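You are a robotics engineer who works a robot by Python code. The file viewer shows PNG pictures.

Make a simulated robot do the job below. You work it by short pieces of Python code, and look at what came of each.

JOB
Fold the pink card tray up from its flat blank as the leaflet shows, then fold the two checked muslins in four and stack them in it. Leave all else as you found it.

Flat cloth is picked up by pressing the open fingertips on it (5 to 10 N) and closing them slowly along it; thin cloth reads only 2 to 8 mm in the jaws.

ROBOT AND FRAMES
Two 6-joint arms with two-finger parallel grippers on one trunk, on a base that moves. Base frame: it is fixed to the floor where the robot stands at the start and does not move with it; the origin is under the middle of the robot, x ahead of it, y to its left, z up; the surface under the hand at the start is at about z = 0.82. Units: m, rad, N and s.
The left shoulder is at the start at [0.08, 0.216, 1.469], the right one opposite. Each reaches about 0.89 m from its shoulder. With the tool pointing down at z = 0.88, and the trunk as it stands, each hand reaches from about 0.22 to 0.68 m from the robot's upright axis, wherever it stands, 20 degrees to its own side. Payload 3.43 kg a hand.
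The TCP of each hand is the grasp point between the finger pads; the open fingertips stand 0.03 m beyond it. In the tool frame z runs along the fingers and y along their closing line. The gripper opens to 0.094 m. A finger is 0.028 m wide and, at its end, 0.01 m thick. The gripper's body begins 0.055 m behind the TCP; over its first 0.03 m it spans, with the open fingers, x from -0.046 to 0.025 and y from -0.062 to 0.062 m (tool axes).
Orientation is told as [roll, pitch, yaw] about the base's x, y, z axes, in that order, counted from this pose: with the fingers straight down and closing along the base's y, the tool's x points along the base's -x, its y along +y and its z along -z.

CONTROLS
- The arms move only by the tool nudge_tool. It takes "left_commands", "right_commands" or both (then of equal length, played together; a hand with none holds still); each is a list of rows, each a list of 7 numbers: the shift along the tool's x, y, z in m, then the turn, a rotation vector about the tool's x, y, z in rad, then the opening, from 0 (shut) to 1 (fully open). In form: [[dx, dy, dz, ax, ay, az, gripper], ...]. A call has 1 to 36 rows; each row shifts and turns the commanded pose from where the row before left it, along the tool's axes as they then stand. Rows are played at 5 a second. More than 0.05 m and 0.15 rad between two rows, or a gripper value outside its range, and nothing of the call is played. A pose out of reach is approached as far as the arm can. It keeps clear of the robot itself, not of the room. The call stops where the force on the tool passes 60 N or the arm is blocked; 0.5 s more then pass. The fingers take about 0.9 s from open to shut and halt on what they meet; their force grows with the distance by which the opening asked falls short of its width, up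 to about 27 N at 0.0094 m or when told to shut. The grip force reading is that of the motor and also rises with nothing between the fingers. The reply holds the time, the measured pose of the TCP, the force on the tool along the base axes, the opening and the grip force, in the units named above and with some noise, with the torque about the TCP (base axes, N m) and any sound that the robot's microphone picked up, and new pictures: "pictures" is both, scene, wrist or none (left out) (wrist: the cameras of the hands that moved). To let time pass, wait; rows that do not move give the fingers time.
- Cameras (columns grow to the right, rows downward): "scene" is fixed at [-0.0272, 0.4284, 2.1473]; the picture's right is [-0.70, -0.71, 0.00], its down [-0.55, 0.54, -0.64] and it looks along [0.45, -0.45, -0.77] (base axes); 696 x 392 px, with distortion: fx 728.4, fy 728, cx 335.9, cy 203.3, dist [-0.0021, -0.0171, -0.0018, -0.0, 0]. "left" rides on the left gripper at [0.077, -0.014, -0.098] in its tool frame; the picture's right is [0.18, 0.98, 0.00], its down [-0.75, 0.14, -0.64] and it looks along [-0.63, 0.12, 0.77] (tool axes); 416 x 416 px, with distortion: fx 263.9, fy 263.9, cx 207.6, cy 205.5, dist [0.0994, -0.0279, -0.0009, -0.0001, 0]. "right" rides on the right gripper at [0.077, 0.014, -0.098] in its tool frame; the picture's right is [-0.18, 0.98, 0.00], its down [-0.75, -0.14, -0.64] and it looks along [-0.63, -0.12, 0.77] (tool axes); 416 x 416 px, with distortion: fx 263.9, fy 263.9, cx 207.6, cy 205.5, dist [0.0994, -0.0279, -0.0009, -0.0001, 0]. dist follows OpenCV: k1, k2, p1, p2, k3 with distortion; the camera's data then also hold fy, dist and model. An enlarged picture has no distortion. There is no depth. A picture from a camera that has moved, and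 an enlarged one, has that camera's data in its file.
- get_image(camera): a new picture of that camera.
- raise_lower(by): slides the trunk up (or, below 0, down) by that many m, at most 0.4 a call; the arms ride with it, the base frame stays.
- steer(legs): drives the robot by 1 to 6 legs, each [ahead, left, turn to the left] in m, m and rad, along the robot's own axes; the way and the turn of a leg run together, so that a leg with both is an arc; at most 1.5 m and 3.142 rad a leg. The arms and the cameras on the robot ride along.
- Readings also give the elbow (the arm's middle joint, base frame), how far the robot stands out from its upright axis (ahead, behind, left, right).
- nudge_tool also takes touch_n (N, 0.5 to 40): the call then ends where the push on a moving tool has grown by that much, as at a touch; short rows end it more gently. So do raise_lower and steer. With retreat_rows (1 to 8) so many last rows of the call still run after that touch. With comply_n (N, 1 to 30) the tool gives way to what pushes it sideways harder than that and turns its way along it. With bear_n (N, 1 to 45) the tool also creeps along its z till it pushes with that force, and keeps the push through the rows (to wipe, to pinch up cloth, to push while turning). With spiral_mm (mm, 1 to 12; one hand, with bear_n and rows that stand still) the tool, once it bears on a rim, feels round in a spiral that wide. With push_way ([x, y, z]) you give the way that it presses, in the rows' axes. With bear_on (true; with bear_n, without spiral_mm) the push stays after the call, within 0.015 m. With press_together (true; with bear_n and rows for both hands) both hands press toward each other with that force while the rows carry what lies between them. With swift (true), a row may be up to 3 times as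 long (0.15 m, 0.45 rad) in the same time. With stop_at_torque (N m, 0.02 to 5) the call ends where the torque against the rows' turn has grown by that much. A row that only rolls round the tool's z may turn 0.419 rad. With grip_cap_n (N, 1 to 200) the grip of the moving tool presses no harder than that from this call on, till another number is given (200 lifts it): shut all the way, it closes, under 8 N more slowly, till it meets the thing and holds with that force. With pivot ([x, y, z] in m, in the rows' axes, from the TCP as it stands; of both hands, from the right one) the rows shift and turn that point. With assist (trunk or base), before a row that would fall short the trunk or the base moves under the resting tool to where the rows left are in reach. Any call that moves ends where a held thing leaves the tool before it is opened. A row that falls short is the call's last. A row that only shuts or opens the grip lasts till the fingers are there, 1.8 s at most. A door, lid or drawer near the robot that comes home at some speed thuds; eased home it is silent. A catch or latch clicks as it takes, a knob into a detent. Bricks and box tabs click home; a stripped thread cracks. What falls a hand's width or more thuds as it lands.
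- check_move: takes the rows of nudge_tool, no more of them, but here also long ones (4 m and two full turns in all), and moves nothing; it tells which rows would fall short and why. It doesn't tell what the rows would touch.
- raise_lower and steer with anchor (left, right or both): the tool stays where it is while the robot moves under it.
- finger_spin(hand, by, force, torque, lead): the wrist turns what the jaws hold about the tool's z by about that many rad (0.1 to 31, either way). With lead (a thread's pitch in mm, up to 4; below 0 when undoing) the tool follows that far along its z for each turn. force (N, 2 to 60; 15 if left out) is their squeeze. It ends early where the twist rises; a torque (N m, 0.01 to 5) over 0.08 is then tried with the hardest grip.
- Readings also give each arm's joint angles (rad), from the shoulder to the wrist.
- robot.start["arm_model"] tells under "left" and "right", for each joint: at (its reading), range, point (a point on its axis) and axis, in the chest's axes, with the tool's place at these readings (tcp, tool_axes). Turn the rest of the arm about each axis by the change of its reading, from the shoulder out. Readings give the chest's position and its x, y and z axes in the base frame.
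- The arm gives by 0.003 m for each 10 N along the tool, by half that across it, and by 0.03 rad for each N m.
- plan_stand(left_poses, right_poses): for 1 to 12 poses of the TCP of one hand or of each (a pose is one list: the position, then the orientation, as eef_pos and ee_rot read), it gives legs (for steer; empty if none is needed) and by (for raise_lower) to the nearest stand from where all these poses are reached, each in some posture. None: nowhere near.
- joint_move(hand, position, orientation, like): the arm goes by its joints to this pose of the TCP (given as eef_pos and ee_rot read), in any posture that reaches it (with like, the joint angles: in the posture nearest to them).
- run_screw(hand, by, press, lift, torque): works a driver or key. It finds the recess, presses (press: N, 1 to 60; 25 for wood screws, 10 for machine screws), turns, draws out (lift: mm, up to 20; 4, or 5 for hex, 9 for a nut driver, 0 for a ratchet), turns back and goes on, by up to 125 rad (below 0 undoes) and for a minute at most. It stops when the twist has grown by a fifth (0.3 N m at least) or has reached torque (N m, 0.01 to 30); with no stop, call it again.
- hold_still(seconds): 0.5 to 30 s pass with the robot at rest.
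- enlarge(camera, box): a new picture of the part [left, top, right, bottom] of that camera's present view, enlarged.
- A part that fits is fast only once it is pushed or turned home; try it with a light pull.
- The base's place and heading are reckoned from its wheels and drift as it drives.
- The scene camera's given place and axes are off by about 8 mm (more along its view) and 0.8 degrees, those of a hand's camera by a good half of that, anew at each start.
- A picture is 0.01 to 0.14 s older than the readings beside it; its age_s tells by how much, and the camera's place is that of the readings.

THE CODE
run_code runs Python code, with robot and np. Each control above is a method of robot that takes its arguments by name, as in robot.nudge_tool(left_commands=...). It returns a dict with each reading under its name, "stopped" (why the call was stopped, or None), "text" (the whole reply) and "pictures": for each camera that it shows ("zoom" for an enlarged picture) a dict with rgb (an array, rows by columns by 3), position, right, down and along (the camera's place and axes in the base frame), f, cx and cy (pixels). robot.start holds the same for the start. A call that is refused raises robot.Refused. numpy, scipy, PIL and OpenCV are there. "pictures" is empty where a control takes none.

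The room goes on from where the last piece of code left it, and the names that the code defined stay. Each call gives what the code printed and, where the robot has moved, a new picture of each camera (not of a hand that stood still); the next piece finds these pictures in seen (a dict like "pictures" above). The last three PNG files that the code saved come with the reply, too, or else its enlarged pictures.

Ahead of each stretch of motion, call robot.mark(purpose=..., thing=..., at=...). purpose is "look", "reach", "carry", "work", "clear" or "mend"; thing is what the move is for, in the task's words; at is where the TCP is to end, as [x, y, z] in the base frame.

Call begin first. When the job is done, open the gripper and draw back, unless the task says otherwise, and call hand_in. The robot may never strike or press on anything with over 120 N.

Request:
begin()

```text
The code runs in /workdir/runs/start0.
t: 0.0
left_eef_pos: [0.495, 0.0488, 1.0291]
left_ee_rot: [0.0, 0.0, 0.0]
left_ft_force: [0.0, 0.0, 0.0]
left_ft_torque: [0.0, 0.0, 0.0]
left_opening: 0.094
left_grip_force: 0.0
left_joint angles: [-0.382, 0.304, 0.0, 1.703, 0.0, -2.005, 0.382]
left_elbow: [0.213, 0.162, 1.134]
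right_eef_pos: [0.4696, -0.4254, 0.9312]
right_ee_rot: [0.0, 0.0, 0.0]
right_ft_force: [0.0, 0.0, 0.0]
right_ft_torque: [0.0, 0.0, 0.0]
right_opening: 0.094
right_grip_force: 0.0
right_joint angles: [0.494, 0.243, 0.0, 1.478, 0.0, -1.721, -0.494]
right_elbow: [0.188, -0.274, 1.126]
trunk travel left (down, up): [-0.8, 0.04]
robot x, y, heading: [0.0015, -0.0024, -0.005]
stands out: [0.55, 0.33, 0.31, 0.49]
chest position: [0.0003, -0.0001, 1.4687]
chest axes: [[1.0, 0.0, -0.0002], [0.0, 1.0, 0.0001], [0.0002, -0.0001, 1.0]]
at 0 s; pictures: scene, right, left
```

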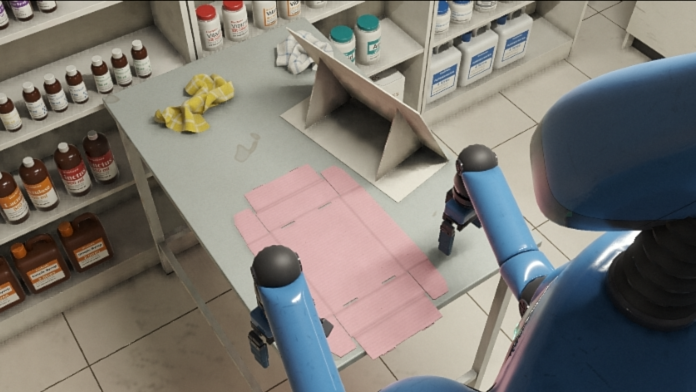

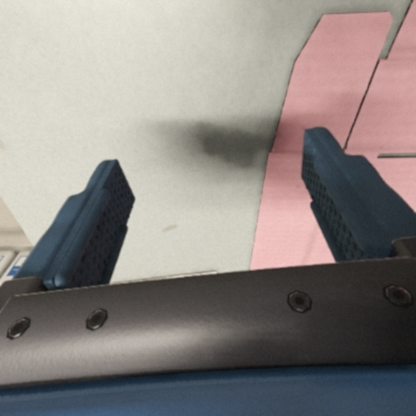

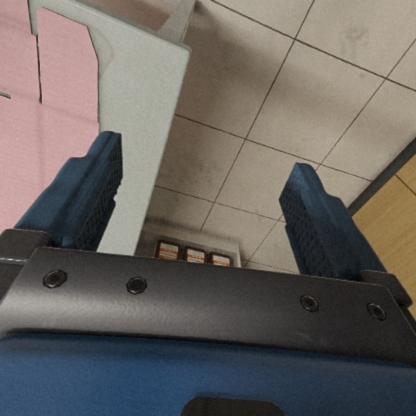

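```python
from PIL import Image
import cv2, json
print(robot.start.keys())
for k,v in robot.start['pictures'].items():
    print(k,{a:(b if a!='rgb' else b.shape) for a,b in v.items()})
def sv(p,name):
    Image.fromarray(p['rgb']).save(name)
z=robot.enlarge(camera='scene',box=[215,150,465,370]); sv(z['pictures']['zoom'],'a.png'); print(z['text'])
z=robot.enlarge(camera='scene',box=[260,10,470,210]); sv(z['pictures']['zoom'],'b.png')
z=robot.enlarge(camera='scene',box=[130,10,340,170]); sv(z['pictures']['zoom'],'c.png')
print(robot.start['arm_model'])
```

```text
dict_keys(['stopped', 'text', 't', 'left_eef_pos', 'left_ee_rot', 'left_ft_force', 'left_ft_torque', 'left_opening', 'left_grip_force', 'left_joint angles', 'left_elbow', 'right_eef_pos', 'right_ee_rot', 'right_ft_force', 'right_ft_torque', 'right_opening', 'right_grip_force', 'right_joint angles', 'right_elbow', 'trunk travel left (down, up)', 'robot x, y, heading', 'stands out', 'chest position', 'chest axes', 'pictures', 'arm_model'])
scene {'position': array([-0.0272,  0.4284,  2.1473]), 'right': array([-0.7038, -0.7104,  0.    ]), 'down': array([-0.5484,  0.5433, -0.6357]), 'along': array([ 0.4516, -0.4474, -0.7719]), 'f': 728.4, 'cx': 335.9, 'cy': 203.3, 'fy': 728.0, 'dist': array([-0.0021, -0.0171, -0.0018, -0.    ,  0.    ]), 'model': 'radial', 'age_s': 0.05, 'rgb': (392, 696, 3)}
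right {'position': array([ 0.3923, -0.4114,  1.0301]), 'right': array([ 1.854e-01,  9.827e-01, -8.000e-04]), 'down': array([ 0.7539, -0.1417,  0.6415]), 'along': array([ 0.6303, -0.1195, -0.7671]), 'f': 263.9, 'cx': 207.6, 'cy': 205.5, 'fy': 263.9, 'dist': array([ 0.0994, -0.0279, -0.0009, -0.0001,  0.    ]), 'model': 'radial', 'age_s': 0.036, 'rgb': (416, 416, 3)}
left {'position': array([0.4186, 0.0345, 1.1279]), 'right': array([-1.829e-01,  9.831e-01, -1.000e-04]), 'down': array([0.7541, 0.1404, 0.6416]), 'along': array([ 0.6307,  0.1171, -0.7671]), 'f': 263.9, 'cx': 207.6, 'cy': 205.5, 'fy': 263.9, 'dist': array([ 0.0994, -0.0279, -0.0009, -0.0001,  0.    ]), 'model': 'radial', 'age_s': 0.025, 'rgb': (416, 416, 3)}
1.77 times; it has an f, cx and cy of its own
{'left': {'at': [-0.3824, 0.30299, 0.0, 1.70344, 0.0, -2.00626, 0.38223], 'range': [[-1.8675, 1.8675], [-1.15192, 2.16421], [0.0, 0.0], [0.03491, 2.56563], [-2.86234, 2.86234], [-2.00713, 2.00713], [-3.00197, 3.00197]], 'point': [[0.0797, 0.2158, 0.1021], [0.0797, 0.2157, 0.0002], [0.1098, 0.2036, -0.1036], [0.2129, 0.1622, -0.3346], [0.3128, 0.122, -0.3253], [0.4945, 0.049, -0.2341], [0.4945, 0.049, -0.3041]], 'axis': [[-0.0002, 0.0001, 1.0], [-0.3731, -0.9278, 0.0], [0.0, 0.0, 0.0], [-0.3731, -0.9278, 0.0], [-0.841, 0.3382, -0.4222], [-0.373, -0.9278, -0.0001], [-0.0004, 0.0001, 1.0]], 'slides': [False, False, False, False, False, False, False], 'tcp': [0.4945, 0.0489, -0.4391], 'tool_axes': [[-1.0, 0.0001, -0.0004], [0.0001, 1.0, -0.0001], [0.0004, -0.0001, -1.0]]}, 'right': {'at': [0.49393, 0.24173, 0.0, 1.47864, -0.00017, -1.7202, -0.49393], 'range': [[-1.8675, 1.8675], [-1.15192, 2.16421], [0.0, 0.0], [0.03491, 2.56563], [-2.86234, 2.86234], [-2.00713, 2.00713], [-3.00197, 3.00197]], 'point': [[0.0797, -0.2155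, 0.1021], [0.0797, -0.2155, 0.0002], [0.1026, -0.2279, -0.1053], [0.1878, -0.2737, -0.3428], [0.2811, -0.324, -0.3642], [0.4691, -0.4252, -0.332], [0.4691, -0.4252, -0.402]], 'axis': [[0.0002, -0.0001, -1.0], [-0.4741, -0.8805, 0.0], [0.0, 0.0, 0.0], [-0.4741, -0.8805, 0.0], [0.8706, -0.4688, 0.1492], [-0.4741, -0.8804, 0.0002], [0.0002, -0.0003, -1.0]], 'slides': [False, False, False, False, False, False, False], 'tcp': [0.4692, -0.4253, -0.537], 'tool_axes': [[-1.0, 0.0, -0.0002], [0.0, 1.0, -0.0003], [0.0002, -0.0003, -1.0]]}}
at 0 s; pictures: a.png, b.png, c.png
```

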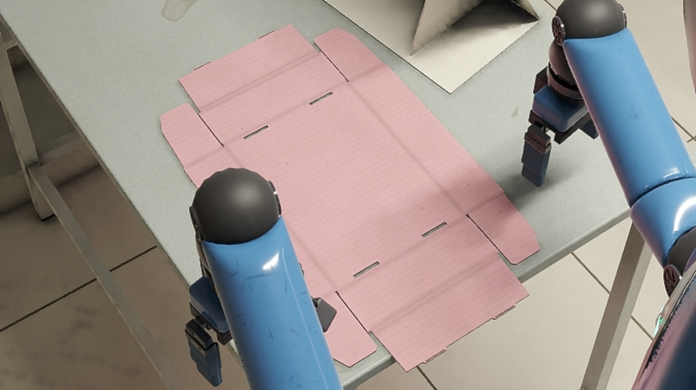

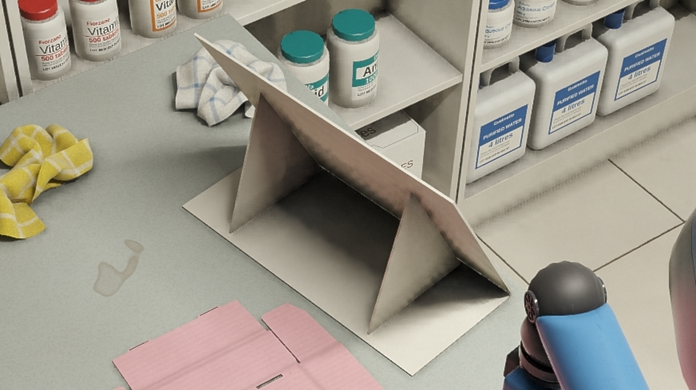

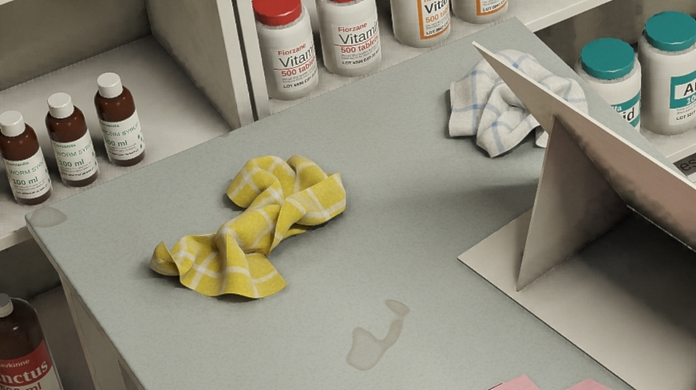

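```python
from scipy.spatial.transform import Rotation as Rot
np.set_printoptions(precision=4,suppress=True,linewidth=160)
def ray(p,u,v):
    f=p['f']; fy=p.get('fy',f)
    if 'dist' in p and p['dist'] is not None:
        K=np.array([[f,0,p['cx']],[0,fy,p['cy']],[0,0,1.]])
        x,y=cv2.undistortPoints(np.array([[[u,v]]],float),K,np.array(p['dist'],float))[0,0]
    else:
        x,y=(u-p['cx'])/f,(v-p['cy'])/fy
    d=np.array(p['along'])+x*np.array(p['right'])+y*np.array(p['down'])
    return np.array(p['position'],float),d/np.linalg.norm(d)
def px(p,u,v,z=0.82):
    o,d=ray(p,u,v); return o+d*(z-o[2])/d[2]
def proj(p,P):
    P=np.atleast_2d(np.array(P,float))-np.array(p['position'])
    C=np.stack([P@np.array(p['right']),P@np.array(p['down']),P@np.array(p['along'])],1)
    x=C[:,0]/C[:,2]; y=C[:,1]/C[:,2]
    if 'dist' in p and p['dist'] is not None:
        k1,k2,p1,p2,k3=p['dist']; r2=x*x+y*y; rad=1+k1*r2+k2*r2**2+k3*r2**3
        x,y=x*rad+2*p1*x*y+p2*(r2+2*x*x), y*rad+p1*(r2+2*y*y)+2*p2*x*y
    return np.stack([p['f']*x+p['cx'],p.get('fy',p['f'])*y+p['cy']],1)
def tri(obs):
    A=np.zeros((3,3));b=np.zeros(3)
    for p,u,v in obs:
        o,d=ray(p,u,v);M=np.eye(3)-np.outer(d,d);A+=M;b+=M@o
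    X=np.linalg.solve(A,b)
    return X,[np.linalg.norm(np.cross(X-ray(p,u,v)[0],ray(p,u,v)[1])) for p,u,v in obs]
def ortho(p,x0,x1,y0,y1,z=0.82,res=0.001,grid=0.05):
    # picture up = +x, left = +y
    xs=np.arange(x1,x0,-res); ys=np.arange(y1,y0,-res)
    X,Y=np.meshgrid(xs,ys,indexing='ij')
    P=np.stack([X.ravel(),Y.ravel(),np.full(X.size,z)],1)
    uv=proj(p,P).astype(np.float32)
    dep=(P-np.array(p['position']))@np.array(p['along'])
    uv[dep<0.01]=-1
    rr=np.linalg.norm(P-np.array(p['position']),axis=1); uv[dep/rr<0.6]=-1
    im=cv2.remap(p['rgb'],uv[:,0].reshape(X.shape),uv[:,1].reshape(X.shape),cv2.INTER_CUBIC)
    im=im.copy()
    if grid:
        ov=im.copy()
        for gx in np.arange(np.ceil(x0/grid)*grid,x1,grid):
            r=int(round((x1-gx)/res)); cv2.line(ov,(0,r),(im.shape[1],r),(0,0,255),1); cv2.putText(im,'%.2f'%gx,(2,r-2),0,0.4,(0,0,200),1); cv2.putText(ov,'%.2f'%gx,(2,r-2),0,0.4,(0,0,200),1)
        for gy in np.arange(np.ceil(y0/grid)*grid,y1,grid):
            c=int(round((y1-gy)/res)); cv2.line(ov,(c,0),(c,im.shape[0]),(0,0,255),1); cv2.putText(im,'%.2f'%gy,(c+2,12),0,0.4,(0,0,200),1); cv2.putText(ov,'%.2f'%gy,(c+2,12),0,0.4,(0,0,200),1)
        im=cv2.addWeighted(im,0.75,ov,0.25,0)
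    return im
S0=robot.start['pictures']['scene']
Image.fromarray(ortho(S0,0.15,1.4,-0.75,0.2,res=0.00125,grid=0.1)).save('a.png')
for k in ['left','right']:
    Image.fromarray(ortho(robot.start['pictures'][k],0.2,0.9,-0.7,0.2,res=0.001,grid=0.05)).save(k+'.png')
```

```text
at 0 s; pictures: a.png, left.png, right.png
```

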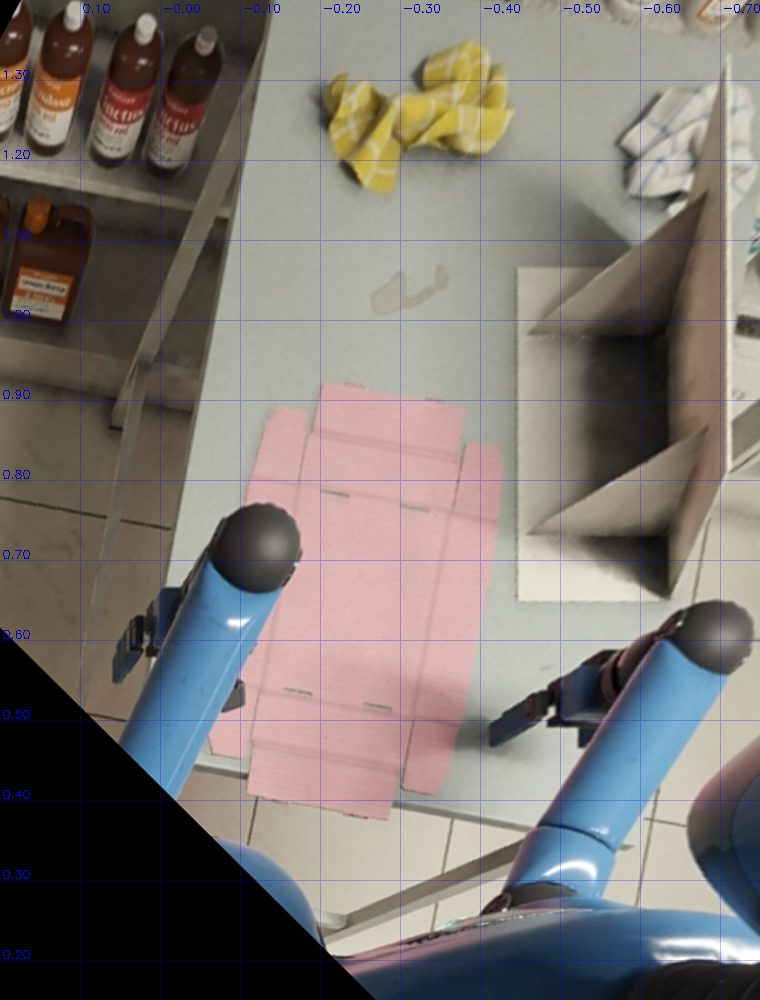

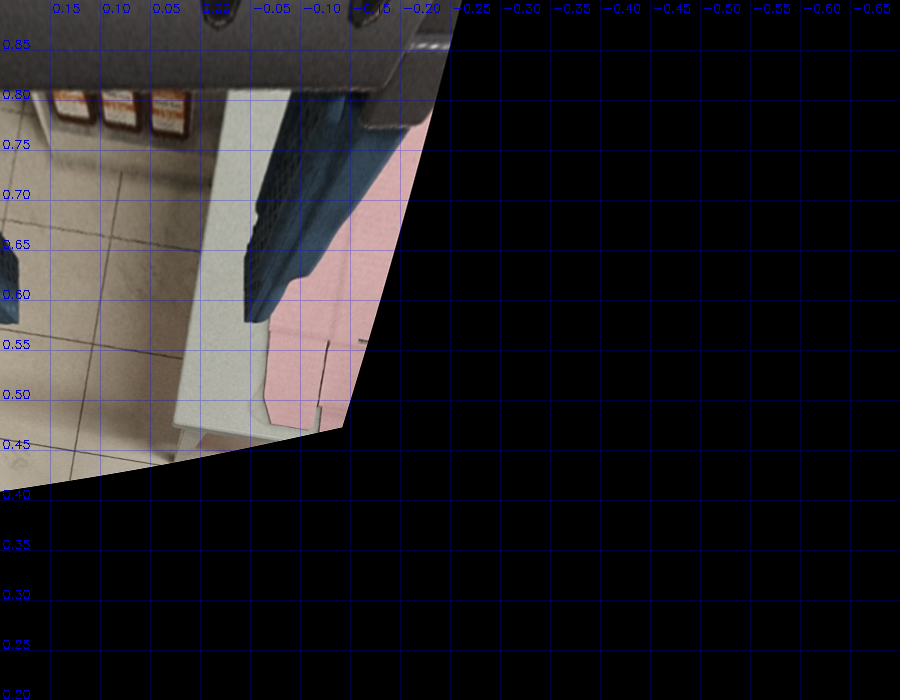

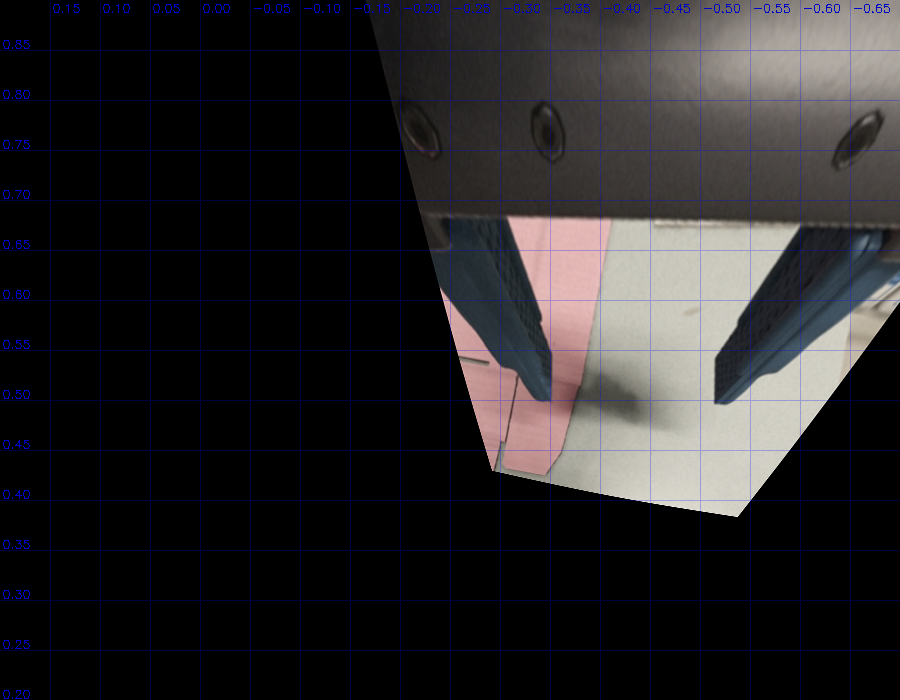

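```python
Image.fromarray(ortho(S0,0.0,3.0,-2.6,0.6,z=0.0,res=0.0035,grid=0.25)).save('a.png')
for n,(u,v) in dict(tFL=(104,98),tFR=(303,14),tNR=(513,267),tNL=(341,371)).items(): print(n,px(S0,u,v,0.82))
z=robot.enlarge(camera='scene',box=[400,0,696,200]); sv(z['pictures']['zoom'],'b.png')
z=robot.enlarge(camera='scene',box=[0,100,350,392]); sv(z['pictures']['zoom'],'c.png')
```

```text
tFL [ 1.446  -0.1565  0.82  ]
tFR [ 1.3417 -0.7888  0.82  ]
tNR [ 0.3454 -0.4899  0.82  ]
tNL [ 0.4354 -0.0442  0.82  ]
at 0 s; pictures: a.png, b.png, c.png
```

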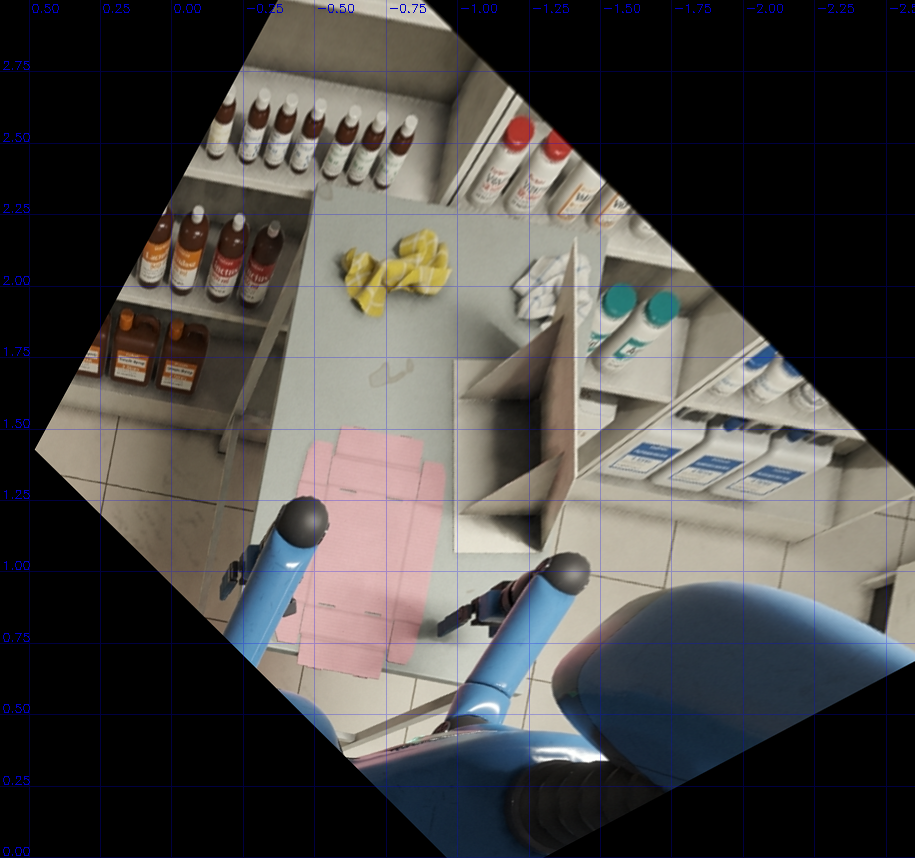

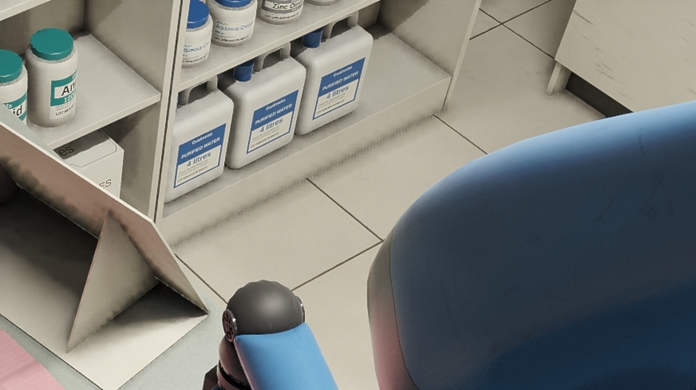

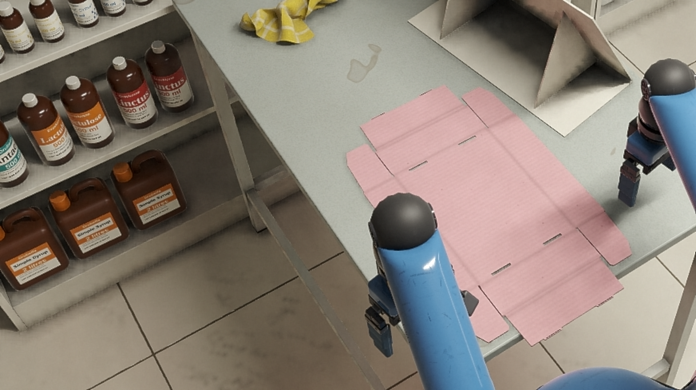

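```python
R0=np.diag([-1.,1,-1])
def Rof(rpy): return Rot.from_euler('xyz',rpy).as_matrix()@R0
def rpyof(R): return Rot.from_matrix(R@R0).as_euler('xyz')
def Rz(a): return Rot.from_rotvec([0,0,a]).as_matrix()
def Rax(ax,a): ax=np.array(ax,float); return Rot.from_rotvec(ax/np.linalg.norm(ax)*a).as_matrix()
D=np.deg2rad
def Rt(yaw=0,tilt=0,side=0):
    # yaw (deg) heading; tilt (deg): fingers lean forward along heading; side (deg): fingers lean to the left of heading
    return Rz(D(yaw))@Rax([1,0,0],D(side))@Rax([0,1,0],-D(tilt))@R0
ST={'last':robot.start}
GR={'left':1.0,'right':1.0}
def upd(r):
    if 'left_eef_pos' in r: ST['last']=r
    return r
def pose(h):
    r=ST['last']; return np.array(r[h+'_eef_pos'],float),Rof(r[h+'_ee_rot'])
def brief(r,hands=('left','right')):
    print('t',r.get('t'),'stopped:',r.get('stopped'))
    for h in hands:
        print(' ',h,'p',np.array(r[h+'_eef_pos']),'rpy',np.round(np.rad2deg(r[h+'_ee_rot']),1),'F',r[h+'_ft_force'],'open',r[h+'_opening'],'gf',r[h+'_grip_force'],'q',np.round(r[h+'_joint angles'],2))
    for l in r['text'].split('\n'):
        if any(w in l.lower() for w in ['sound','click','short','thud','heard','note']): print('  >>',l)
def slerp(Ra,Rb,s): return Ra@Rot.from_rotvec(Rot.from_matrix(Ra.T@Rb).as_rotvec()*s).as_matrix()
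def ang(Ra,Rb): return np.linalg.norm(Rot.from_matrix(Ra.T@Rb).as_rotvec())
def nsteps(a,b,v=0.04,w=0.13): return max(1,int(np.ceil(max(np.linalg.norm(b[0]-a[0])/v,ang(a[1],b[1])/w)-1e-6)))
def seg(a,b,n):
    return [(a[0]+(b[0]-a[0])*s,slerp(a[1],b[1],s),a[2]+(b[2]-a[2])*s) for s in np.arange(1,n+1)/n]
def cur(h): p,R=pose(h); return (p,R,GR[h])
def torows(a,path):
    rows=[];p,R=a[0],a[1]
    for q,S,g in path:
        rows.append([float(x) for x in list(R.T@(q-p))+list(Rot.from_matrix(R.T@S).as_rotvec())]+[float(np.clip(g,0,1))]); p,R=q,S
    return rows
def W(p,R,g): return (np.array(p,float),R,float(g))
def plan(L=None,R=None,v=0.04,w=0.13,ns=None,start=None):
    # L,R: equally long lists of waypoints; returns sampled paths
    hs={h:x for h,x in (('left',L),('right',R)) if x is not None}
    a={h:(start[h] if start else cur(h)) for h in hs}; out={h:[] for h in hs}
    K=len(next(iter(hs.values())))
    for k in range(K):
        vv=v[k] if isinstance(v,(list,tuple)) else v
        n=max(nsteps(a[h],hs[h][k],vv,w) for h in hs)
        if ns and ns[k]: n=max(n,ns[k])
        for h in hs: out[h]+=seg(a[h],hs[h][k],n); a[h]=hs[h][k]
    return out
def check(paths):
    kw={h+'_commands':torows(cur(h),p) for h,p in paths.items()}
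    r=robot.check_move(**kw); print(r['text'][:900]); return r
def play(paths,pictures='none',quiet=False,**kw):
    n=len(next(iter(paths.values()))); rows={h:torows(cur(h),p) for h,p in paths.items()}
    for i in range(0,n,36):
        k={h+'_commands':rows[h][i:i+36] for h in rows}
        if pictures!='none' and i+36>=n: k['pictures']=pictures
        r=upd(robot.nudge_tool(**k,**kw))
        for h in rows: GR[h]=k[h+'_commands'][-1][6]
        if r['stopped']: break
    if not quiet: brief(r,list(rows))
    return r
# forward kinematics in chest frame
AM=robot.start['arm_model']
def fk(h,q,pts=False):
    m=AM[h]; T=np.eye(4); P=[]
    for i in range(7):
        ax=np.array(m['axis'][i]); pt=np.array(m['point'][i]); P.append(T[:3,:3]@pt+T[:3,3])
        if np.linalg.norm(ax)<0.5: continue
        Ri=Rax(ax,q[i]-m['at'][i]); Ti=np.eye(4); Ti[:3,:3]=Ri; Ti[:3,3]=pt-Ri@pt; T=T@Ti
    p=T[:3,:3]@np.array(m['tcp'])+T[:3,3]; R=T[:3,:3]@np.array(m['tool_axes']).T
    return (p,R,P) if pts else (p,R)
from scipy.optimize import least_squares
def ik(h,p,R,q0=None,chest=None):
    r=ST['last']
    cp,cR=chest if chest else (np.array(r['chest position']),np.array(r['chest axes']).T)
    pl=cR.T@(p-cp); Rl=cR.T@R
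    q0=np.array(r[h+'_joint angles'] if q0 is None else q0,float); idx=[0,1,3,4,5,6]
    lo=np.array([AM[h]['range'][i][0] for i in idx]); hi=np.array([AM[h]['range'][i][1] for i in idx])
    def f(x):
        q=np.zeros(7); q[idx]=x; a,B=fk(h,q); return np.r_[a-pl,0.3*Rot.from_matrix(Rl.T@B).as_rotvec()]
    s=least_squares(f,np.clip(q0[idx],lo+1e-4,hi-1e-4),bounds=(lo,hi),max_nfev=60); q=np.zeros(7); q[idx]=s.x
    return q,np.linalg.norm(s.fun)
CAM={'left':dict(pos=[0.077,-0.014,-0.098]),'right':dict(pos=[0.077,0.014,-0.098])}
for h in CAM:
    p,R=pose(h); c=robot.start['pictures'][h]
    CAM[h]=dict(pos=R.T@(c['position']-p),right=R.T@c['right'],down=R.T@c['down'],along=R.T@c['along'])
def camat(h,p,R):
    c=dict(robot.start['pictures'][h]); c['position']=p+R@CAM[h]['pos']
    for k in ('right','down','along'): c[k]=R@CAM[h][k]
    return c
leaf=np.array([[0.67,-0.64,0.82],[1.09,-0.64,0.82],[1.09,-0.49,1.075],[0.67,-0.49,1.075]])
for p,R in [([0.62,-0.72,1.20],Rt(35,35)),([0.60,-0.72,1.22],Rt(30,35)),([0.62,-0.70,1.25],Rt(35,30))]:
    p=np.array(p); c=camat('right',p,R); print(c['position'],proj(c,leaf).round(0).tolist(),ik('right',p,R))
```

```text
[ 0.5136 -0.7774  1.2367] [[217.0, -123.0], [137.0, 112.0], [202.0, 213.0], [360.0, 114.0]] (array([ 0.9089,  1.3274,  0.    ,  0.2177,  0.606 , -1.4488, -1.5432]), np.float64(0.03880726607508269))
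[ 0.489  -0.7679  1.2567] [[214.0, -117.0], [152.0, 111.0], [216.0, 205.0], [360.0, 99.0]] (array([ 0.9312,  1.3527,  0.    ,  0.2177,  0.6054, -1.47  , -1.4756]), np.float64(0.0183295202025811))
[ 0.5166 -0.7553  1.297 ] [[202.0, -112.0], [135.0, 115.0], [196.0, 212.0], [337.0, 92.0]] (array([ 0.8718,  1.4096,  0.    ,  0.2177,  0.519 , -1.5349, -1.4662]), np.float64(0.021856674253812023))
at 0 s; pictures: none, as the robot has not moved
```

```python
z=robot.enlarge(camera='right',box=[246,0,416,170]); sv(z['pictures']['zoom'],'a.png'); ZR0=z['pictures']['zoom']; print({k:v for k,v in ZR0.items() if k!='rgb'},ZR0['rgb'].shape)
z=robot.enlarge(camera='left',box=[0,0,140,140]); sv(z['pictures']['zoom'],'b.png'); ZL0=z['pictures']['zoom']
z=robot.enlarge(camera='scene',box=[228,155,368,245]); sv(z['pictures']['zoom'],'c.png'); ZS0=z['pictures']['zoom']
mask=np.ones((416,416),np.uint8)
cv2.fillPoly(mask,[np.array([(105,155),(122,158),(138,200),(113,280),(5,280)]),np.array([(300,124),(328,124),(416,200),(416,265),(333,268),(300,182)]),np.array([(0,278),(416,255),(416,416),(0,416)])],0)
dist=cv2.distanceTransform(np.pad(mask,1),cv2.DIST_L2,3)[1:-1,1:-1]
G=np.array([leaf[0]+a*(leaf[1]-leaf[0])+b*(leaf[3]-leaf[0]) for a in np.linspace(0,1,7) for b in np.linspace(0,1,5)])
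nrm=np.array([0,-0.866,0.5]); res=[]
rng=np.random.default_rng(0)
for i in range(60000):
    p=np.array([rng.uniform(0.4,0.65),rng.uniform(-0.85,-0.6),rng.uniform(1.1,1.4)]); yw,tl,sd=rng.uniform(-10,50),rng.uniform(0,45),rng.uniform(-15,15)
    if np.linalg.norm(p-[0.08,-0.216,1.469])>0.78: continue
    R=Rt(yw,tl,sd); c=camat('right',p,R); uv=proj(c,G)
    if uv.min()<3 or uv.max()>412: continue
    m=dist[uv[:,1].astype(int),uv[:,0].astype(int)].min()
    if m<4: continue
    d=c['position']-G; dn=np.linalg.norm(d,axis=1); q=((d@nrm)/dn**2).min()
    res.append((q,m,p,yw,tl,sd))
res.sort(key=lambda x:-x[0]); k=0
for x in res[:150]:
    q,e=ik('right',x[2],Rt(*x[3:]))
    if e<1e-3 and q[3]>0.4:
        print(np.round(x[0],2),x[1],x[2],np.round(x[3:],0),q); k+=1
        if k>8: break
```

```text
{'position': array([ 0.3923, -0.4114,  1.0301]), 'right': array([ 0.1854,  0.9827, -0.0008]), 'down': array([ 0.7539, -0.1417,  0.6415]), 'along': array([ 0.6303, -0.1195, -0.7671]), 'f': 677.3, 'cx': -94.1, 'cy': 502.5, 'age_s': 0.036} (416, 416, 3)
0.55 4.775 [ 0.509  -0.7674  1.2482] [44. 18. -9.] [ 1.0072  1.3231  0.      0.442   0.3386 -1.6734 -1.7518]
at 0 s; pictures: a.png, b.png, c.png
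```

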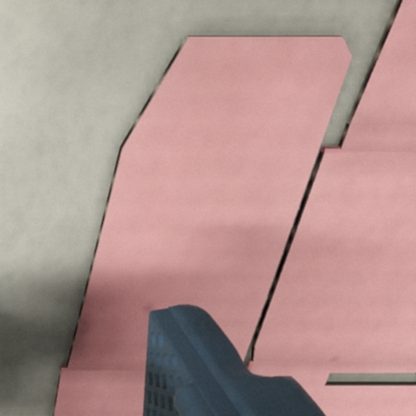

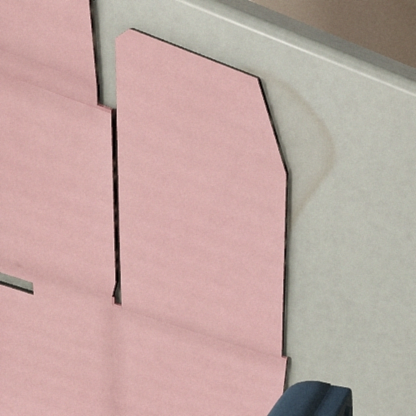

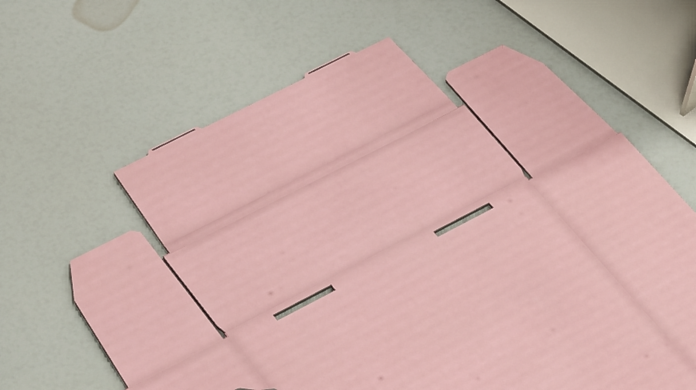

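```python
robot.mark(purpose='look',thing='leaflet',at=[0.509,-0.767,1.248])
P=plan(R=[W([0.509,-0.767,1.248],Rt(44,18,-9),1)])
check(P)
r=play(P,pictures='wrist')
c=r['pictures']['right']; print(proj(c,leaf))
```

```text
every row is in reach
t 3.0 stopped: None
  right p [ 0.5083 -0.7671  1.2485] rpy [ -9.6 -17.9  47.1] F [0.7, -1.6, -0.8] open 0.094 gf 0.0 q [ 1.01  1.31  0.    0.47  0.35 -1.69 -1.75]
[[237.9     67.5465]
 [151.671  171.3348]
 [181.1794 262.4329]
 [299.3825 209.7189]]
at 3 s; pictures: scene, right
```

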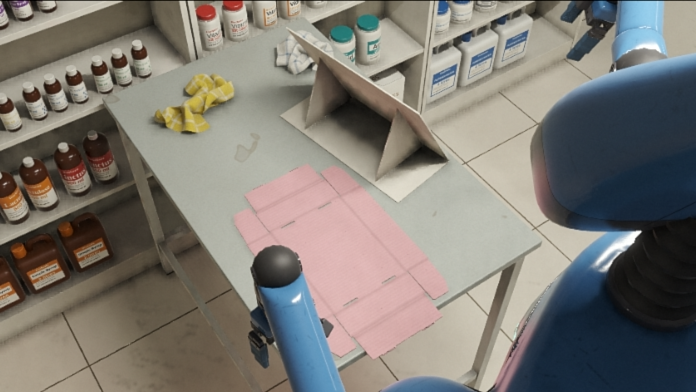

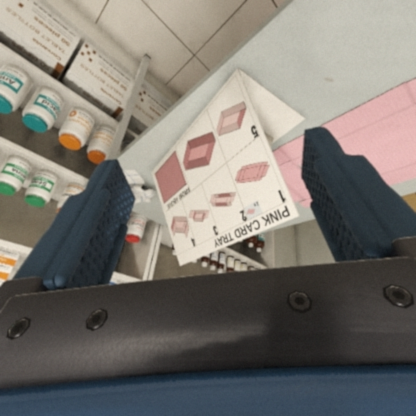

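```python
CL=seen['right']; S1=seen['scene']
cs=[(237,68),(153,172),(180,265),(298,215)]
tiles=[]
for bx in [(145,60,230,145),(215,60,300,145),(145,125,230,210),(215,125,300,210),(145,185,230,270),(215,185,300,270)]:
    tiles.append(robot.enlarge(camera='right',box=list(bx))['pictures']['zoom'])
# homography on normalized coords
def norm(p,u,v):
    o,d=ray(p,u,v); return [d@p['right']/(d@p['along']),d@p['down']/(d@p['along'])]
src=np.array([norm(CL,*c) for c in cs],np.float32)
Wd,Ht=1400,990
dst=np.array([[20,Ht-20],[Wd-20,Ht-20],[Wd-20,20],[20,20]],np.float32)
H=cv2.getPerspectiveTransform(dst,src)
U,V=np.meshgrid(np.arange(Wd),np.arange(Ht)); Q=np.stack([U,V,np.ones_like(U)],-1)@H.T; Q=Q[...,:2]/Q[...,2:]
acc=np.zeros((Ht,Wd,3));ws=np.zeros((Ht,Wd))
for t in tiles:
    u=(Q[...,0]*t['f']+t['cx']).astype(np.float32); v=(Q[...,1]*t['f']+t['cy']).astype(np.float32)
    w=np.clip(np.minimum(np.minimum(u,415-u),np.minimum(v,415-v)),0,30)
    acc+=cv2.remap(t['rgb'],u,v,cv2.INTER_CUBIC)*w[...,None]; ws+=w
Image.fromarray((acc/np.maximum(ws,1e-6)[...,None]).clip(0,255).astype(np.uint8)).save('a.png')
```

```text
at 3 s; pictures: a.png
```

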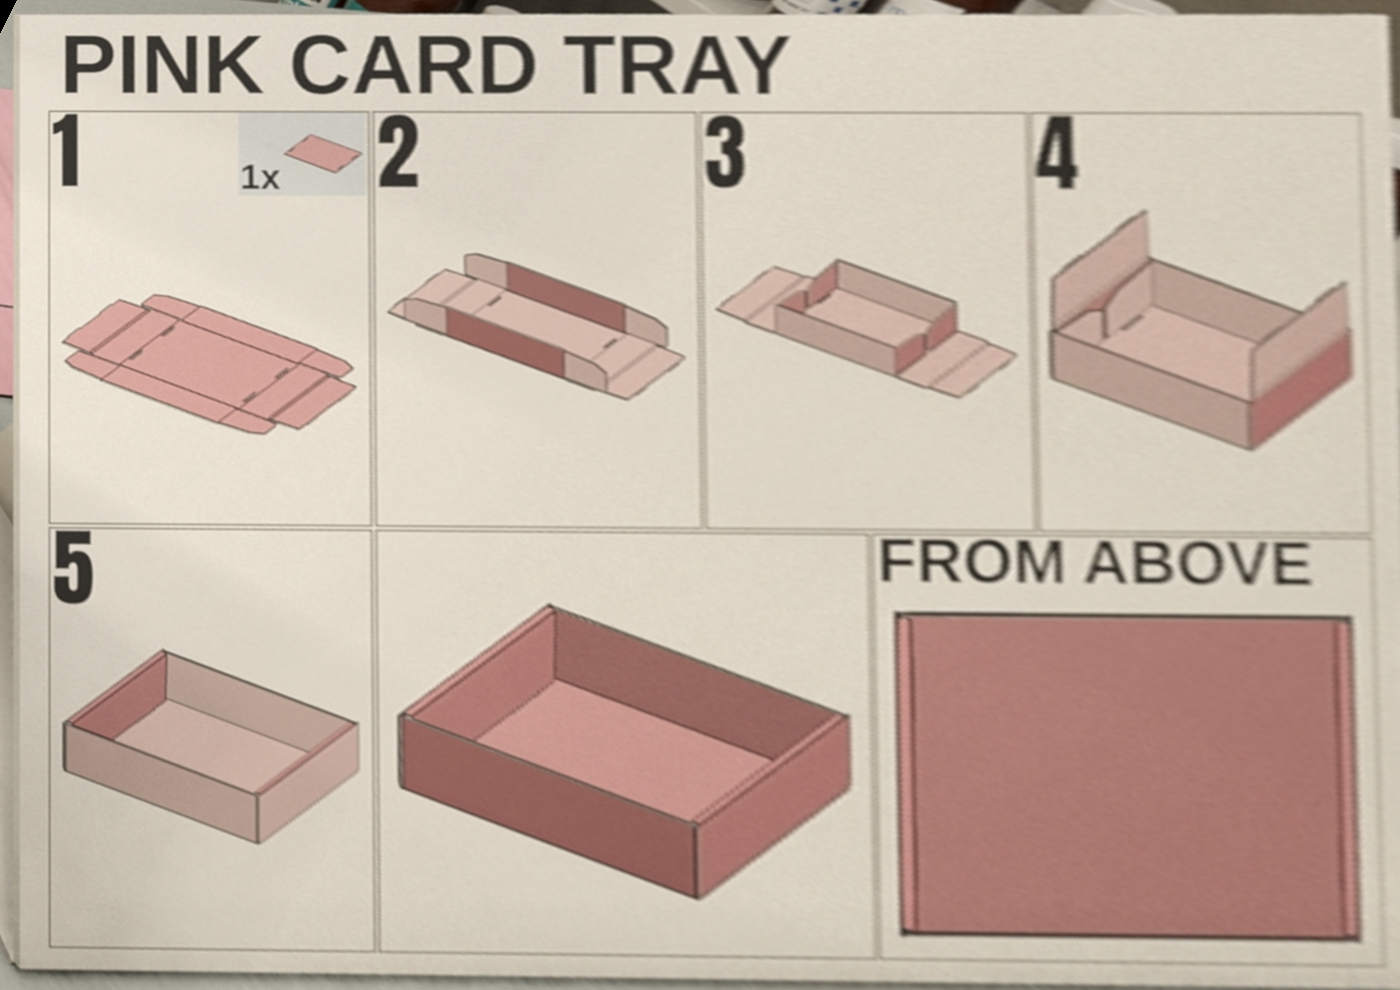

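```python
def zoom(cam,box):
    return robot.enlarge(camera=cam,box=[int(b) for b in box])['pictures']['zoom']
def mosaic(tiles,o,eu,ev,u0,u1,v0,v1,res=0.0005,grid=0.02,lab=True):
    # picture: right = +eu, up = +ev
    us=np.arange(u0,u1,res); vs=np.arange(v1,v0,-res); U,V=np.meshgrid(us,vs)
    P=np.array(o)+U.reshape(-1,1)*np.array(eu)+V.reshape(-1,1)*np.array(ev)
    acc=np.zeros(U.shape+(3,)); ws=np.zeros(U.shape)
    for t in tiles:
        uv=proj(t,P).astype(np.float32); h,w=t['rgb'].shape[:2]
        d=P-t['position']; ok=((d@t['along'])/np.linalg.norm(d,axis=1)>0.6).reshape(U.shape)
        u=uv[:,0].reshape(U.shape); v=uv[:,1].reshape(U.shape)
        wt=np.clip(np.minimum(np.minimum(u,w-1-u),np.minimum(v,h-1-v)),0,20)*ok*(t['f']/300)**4
        acc+=cv2.remap(t['rgb'],u,v,cv2.INTER_CUBIC)*wt[...,None]; ws+=wt
    im=(acc/np.maximum(ws,1e-9)[...,None]).clip(0,255).astype(np.uint8)
    if grid:
        ov=im.copy()
        for g in np.arange(np.ceil(u0/grid)*grid,u1,grid):
            c=int(round((g-u0)/res)); cv2.line(ov,(c,0),(c,im.shape[0]),(0,0,255),1)
        for g in np.arange(np.ceil(v0/grid)*grid,v1,grid):
            c=int(round((v1-g)/res)); cv2.line(ov,(0,c),(im.shape[1],c),(0,0,255),1)
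        im=cv2.addWeighted(im,0.85,ov,0.15,0)
        for g in np.arange(np.ceil(u0/grid)*grid,u1,grid):
            cv2.putText(im,'%d'%round(g*1000),(int(round((g-u0)/res))+1,11),0,0.35,(0,0,220),1)
        for g in np.arange(np.ceil(v0/grid)*grid,v1,grid):
            cv2.putText(im,'%d'%round(g*1000),(1,int(round((v1-g)/res))-1),0,0.35,(0,0,220),1)
    return im
def save(im,n): Image.fromarray(im).save(n)
TS=[zoom('scene',b) for b in [(225,155,375,240),(225,225,375,310),(330,200,480,285),(310,280,460,365)]]
a=D(-10); eu=np.array([np.cos(a),np.sin(a),0]); ev=np.array([-np.sin(a),np.cos(a),0])
save(mosaic(TS,[0.65,-0.237,0.822],eu,ev,-0.3,0.3,-0.18,0.18,res=0.0005),'a.png')
sv(zoom('right',(100,130,190,220)),'b.png')
for n,(u,v) in dict(tFL=(103,98),tFR=(303,14),tNR=(541,243)).items(): print(n,px(S1,u,v,0.82))
```

```text
tFL [ 1.4479 -0.1546  0.82  ]
tFR [ 1.3417 -0.7888  0.82  ]
tNR [ 0.3403 -0.5881  0.82  ]
at 3 s; pictures: a.png, b.png
```

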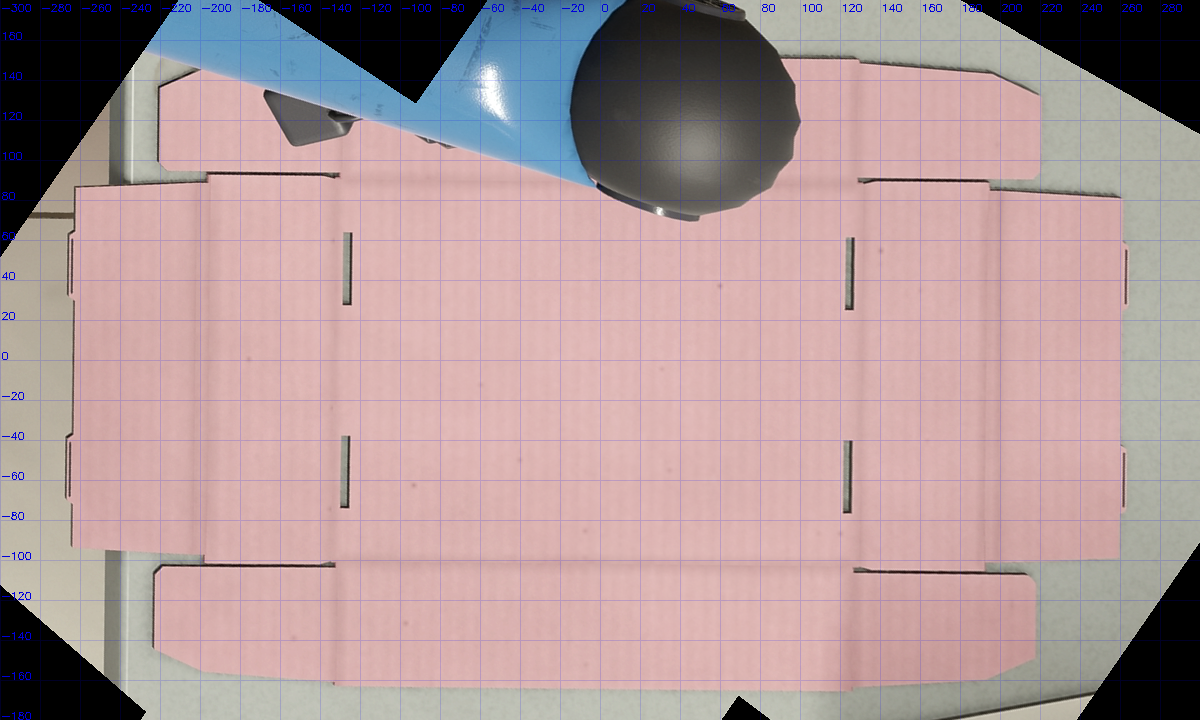

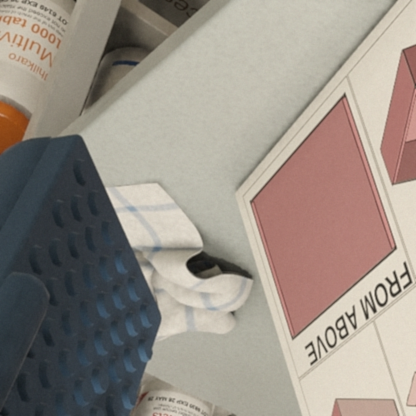

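```python
a=zoom('left',(70,115,150,195))['rgb']; b=zoom('left',(262,150,342,230))['rgb']
c=zoom('right',(70,145,150,225))['rgb']; d=zoom('right',(290,115,370,195))['rgb']
im=np.vstack([np.hstack([a,b]),np.hstack([c,d])]); im=(255*(im/255.)**0.6).astype(np.uint8); save(im,'a.png')
e=zoom('scene',(215,295,335,375))['rgb']; f=zoom('scene',(540,0,660,68))['rgb']
save((255*(e/255.)**0.7).astype(np.uint8),'b.png'); save((255*(f/255.)**0.7).astype(np.uint8),'c.png')
```

```text
at 3 s; pictures: a.png, b.png, c.png
```

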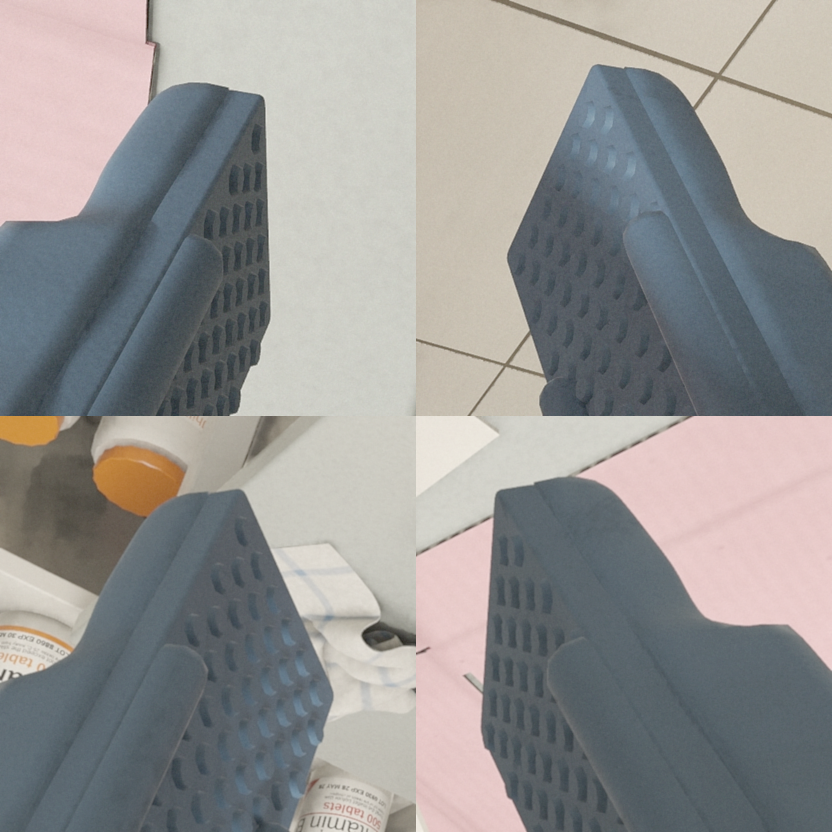

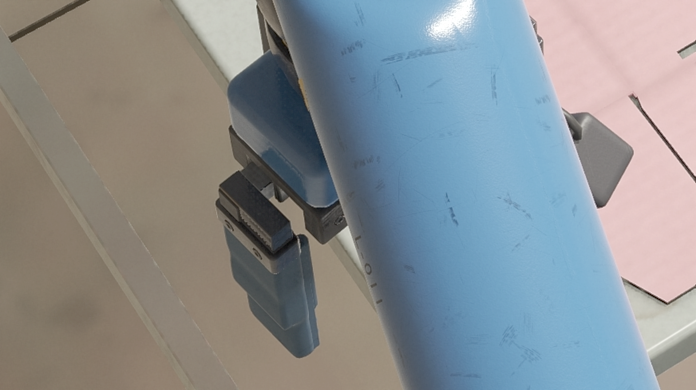

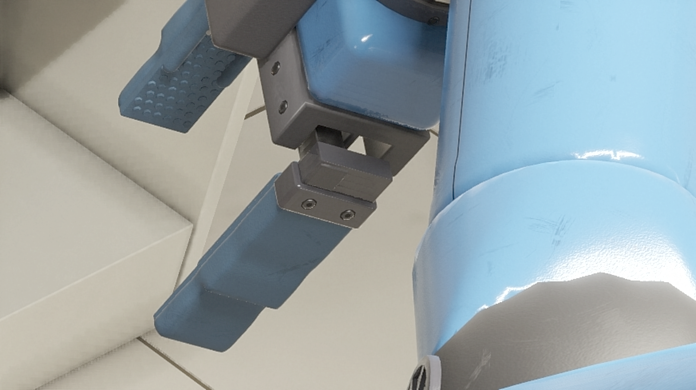

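```python
FO={'left':[((0.014,-0.047,0.03),(70+266/5.2,115+93/5.2)),((-0.014,-0.047,0.03),(70+272/5.2,115+330/5.2)),((0.014,0.047,0.03),(262+180/5.2,150+62/5.2)),((-0.014,0.047,0.03),(262+91/5.2,150+260/5.2))],
    'right':[((0.014,-0.047,0.03),(70+246/5.2,145+72/5.2)),((-0.014,-0.047,0.03),(70+335/5.2,145+276/5.2)),((0.014,0.047,0.03),(290+79/5.2,115+75/5.2)),((-0.014,0.047,0.03),(290+65/5.2,115+317/5.2))]}
def toolcam(h,x=np.zeros(6)):
    c=dict(robot.start['pictures'][h]); Q=Rot.from_rotvec(x[3:]).as_matrix()
    c['position']=CAM[h]['pos']+x[:3]
    for k in ('right','down','along'): c[k]=Q@CAM[h][k]
    return c
CX={}
for h in FO:
    Pts=np.array([o[0] for o in FO[h]]); uv=np.array([o[1] for o in FO[h]])-0.5
    print(h,CAM[h]['pos'],(proj(toolcam(h),Pts)-uv).round(1).tolist())
    s=least_squares(lambda x:np.r_[(proj(toolcam(h,x),Pts)-uv).ravel()/0.6,x[:3]/0.003,x[3:]/0.005],np.zeros(6)); CX[h]=s.x
    print(s.x,s.fun[:8])
def fix(pic,h):
    # apply the mount correction to a hand picture (plain or enlarged)
    A=np.stack([pic['right'],pic['down'],pic['along']],1); B=np.stack([CAM[h]['right'],CAM[h]['down'],CAM[h]['along']],1)
    R=A@np.linalg.inv(B); x=CX[h]; Q=Rot.from_rotvec(x[3:]).as_matrix(); c=dict(pic)
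    c['position']=pic['position']+R@x[:3]
    for k in ('right','down','along'): c[k]=R@Q@CAM[h][k]
    return c
zr=fix(ZR0,'right'); zl=fix(ZL0,'left')
for n,(u,v) in dict(sidecorner=(60,368),chamf=(121,149),eartip=(188,37),outerwallcorner=(323,148),slot=(328,380)).items(): print('R',n,px(zr,u,v,0.822))
for n,(u,v) in dict(sidecorner=(290,358),chamf=(286,175),eartip=(258,78),outerwallcorner=(111,109),slot=(33,287)).items(): print('L',n,px(zl,u,v,0.822))
```

```text
left [ 0.0764 -0.0143 -0.0988] [[-0.2, -7.3], [0.3, -6.0], [1.5, -5.6], [-0.1, -3.6]]
[ 0.0029 -0.0003  0.0012 -0.003   0.0006  0.0046] [-0.3021 -0.5406  0.8342 -0.1885  0.5909 -0.6272 -1.187   1.4697]
right [ 0.0773  0.014  -0.0989] [[2.7, -1.1], [4.0, -0.6], [-8.8, -2.5], [-7.8, -2.4]]
[-0.0027 -0.0018  0.008   0.0061 -0.0031 -0.0115] [-0.708  -1.3301  2.9668  3.029  -0.3234 -2.6986 -1.6842  1.6309]
R sidecorner [ 0.5123 -0.3835  0.822 ]
R chamf [ 0.4487 -0.3655  0.822 ]
R eartip [ 0.4262 -0.3501  0.822 ]
R outerwallcorner [ 0.4578 -0.3124  0.822 ]
R slot [ 0.5321 -0.2956  0.822 ]
L sidecorner [ 0.5645 -0.0652  0.822 ]
L chamf [ 0.4994 -0.062   0.822 ]
L eartip [ 0.4727 -0.0686  0.822 ]
L outerwallcorner [ 0.4897 -0.1155  0.822 ]
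L slot [ 0.5535 -0.1549  0.822 ]
at 3 s; pictures: none, as the robot has not moved
```

```python
for h in FO:
    Pts=np.array([o[0] for o in FO[h]]); uv=np.array([o[1] for o in FO[h]])-0.5
    s=least_squares(lambda x:np.r_[(proj(toolcam(h,x),Pts)-uv).ravel()/0.4,x[:3]/0.006,x[3:]/0.005],np.zeros(6)); CX[h]=s.x
    print(h,s.x,s.fun[:8]*0.4)
zr=fix(ZR0,'right'); zl=fix(ZL0,'left')
for n,(u,v) in dict(sidecorner=(60,368),chamf=(121,149),eartip=(188,37),outerwallcorner=(323,148),slot=(328,380)).items(): print('R',n,px(zr,u,v,0.822))
for n,(u,v) in dict(sidecorner=(290,358),chamf=(286,175),eartip=(258,78),outerwallcorner=(111,109),slot=(33,287)).items(): print('L',n,px(zl,u,v,0.822))
im=robot.get_image(camera='right')['pictures']['right']['rgb'].copy()
im=cv2.resize(im,None,fx=2.5,fy=2.5,interpolation=cv2.INTER_CUBIC)
c=toolcam('right',CX['right'])
for sy in (-1,1):
    q=proj(c,[[0.014,sy*0.047,-0.03],[0.014,sy*0.047,0.03],[-0.014,sy*0.047,0.03],[-0.014,sy*0.047,-0.03]]); cv2.polylines(im,[((q+0.5)*2.5).astype(np.int32)],False,(255,0,0),1)
save(im[250:750],'a.png')
```

```text
left [ 0.0031 -0.0004  0.0013 -0.0042 -0.001   0.0053] [-0.2249 -0.189   0.5172 -0.0214  0.36   -0.456  -0.6917  0.7703]
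right [-0.0022 -0.002   0.0085  0.0069 -0.0079 -0.014 ] [-0.5745 -0.9873  1.6187  1.5981  0.074  -1.3603 -0.9802  1.1426]
R sidecorner [ 0.5127 -0.3835  0.822 ]
R chamf [ 0.449  -0.3657  0.822 ]
R eartip [ 0.4264 -0.3504  0.822 ]
R outerwallcorner [ 0.4579 -0.3127  0.822 ]
R slot [ 0.5323 -0.2955  0.822 ]
L sidecorner [ 0.5647 -0.0651  0.822 ]
L chamf [ 0.4996 -0.0618  0.822 ]
L eartip [ 0.4729 -0.0683  0.822 ]
L outerwallcorner [ 0.4898 -0.1152  0.822 ]
L slot [ 0.5535 -0.1546  0.822 ]
at 3 s; pictures: a.png
```

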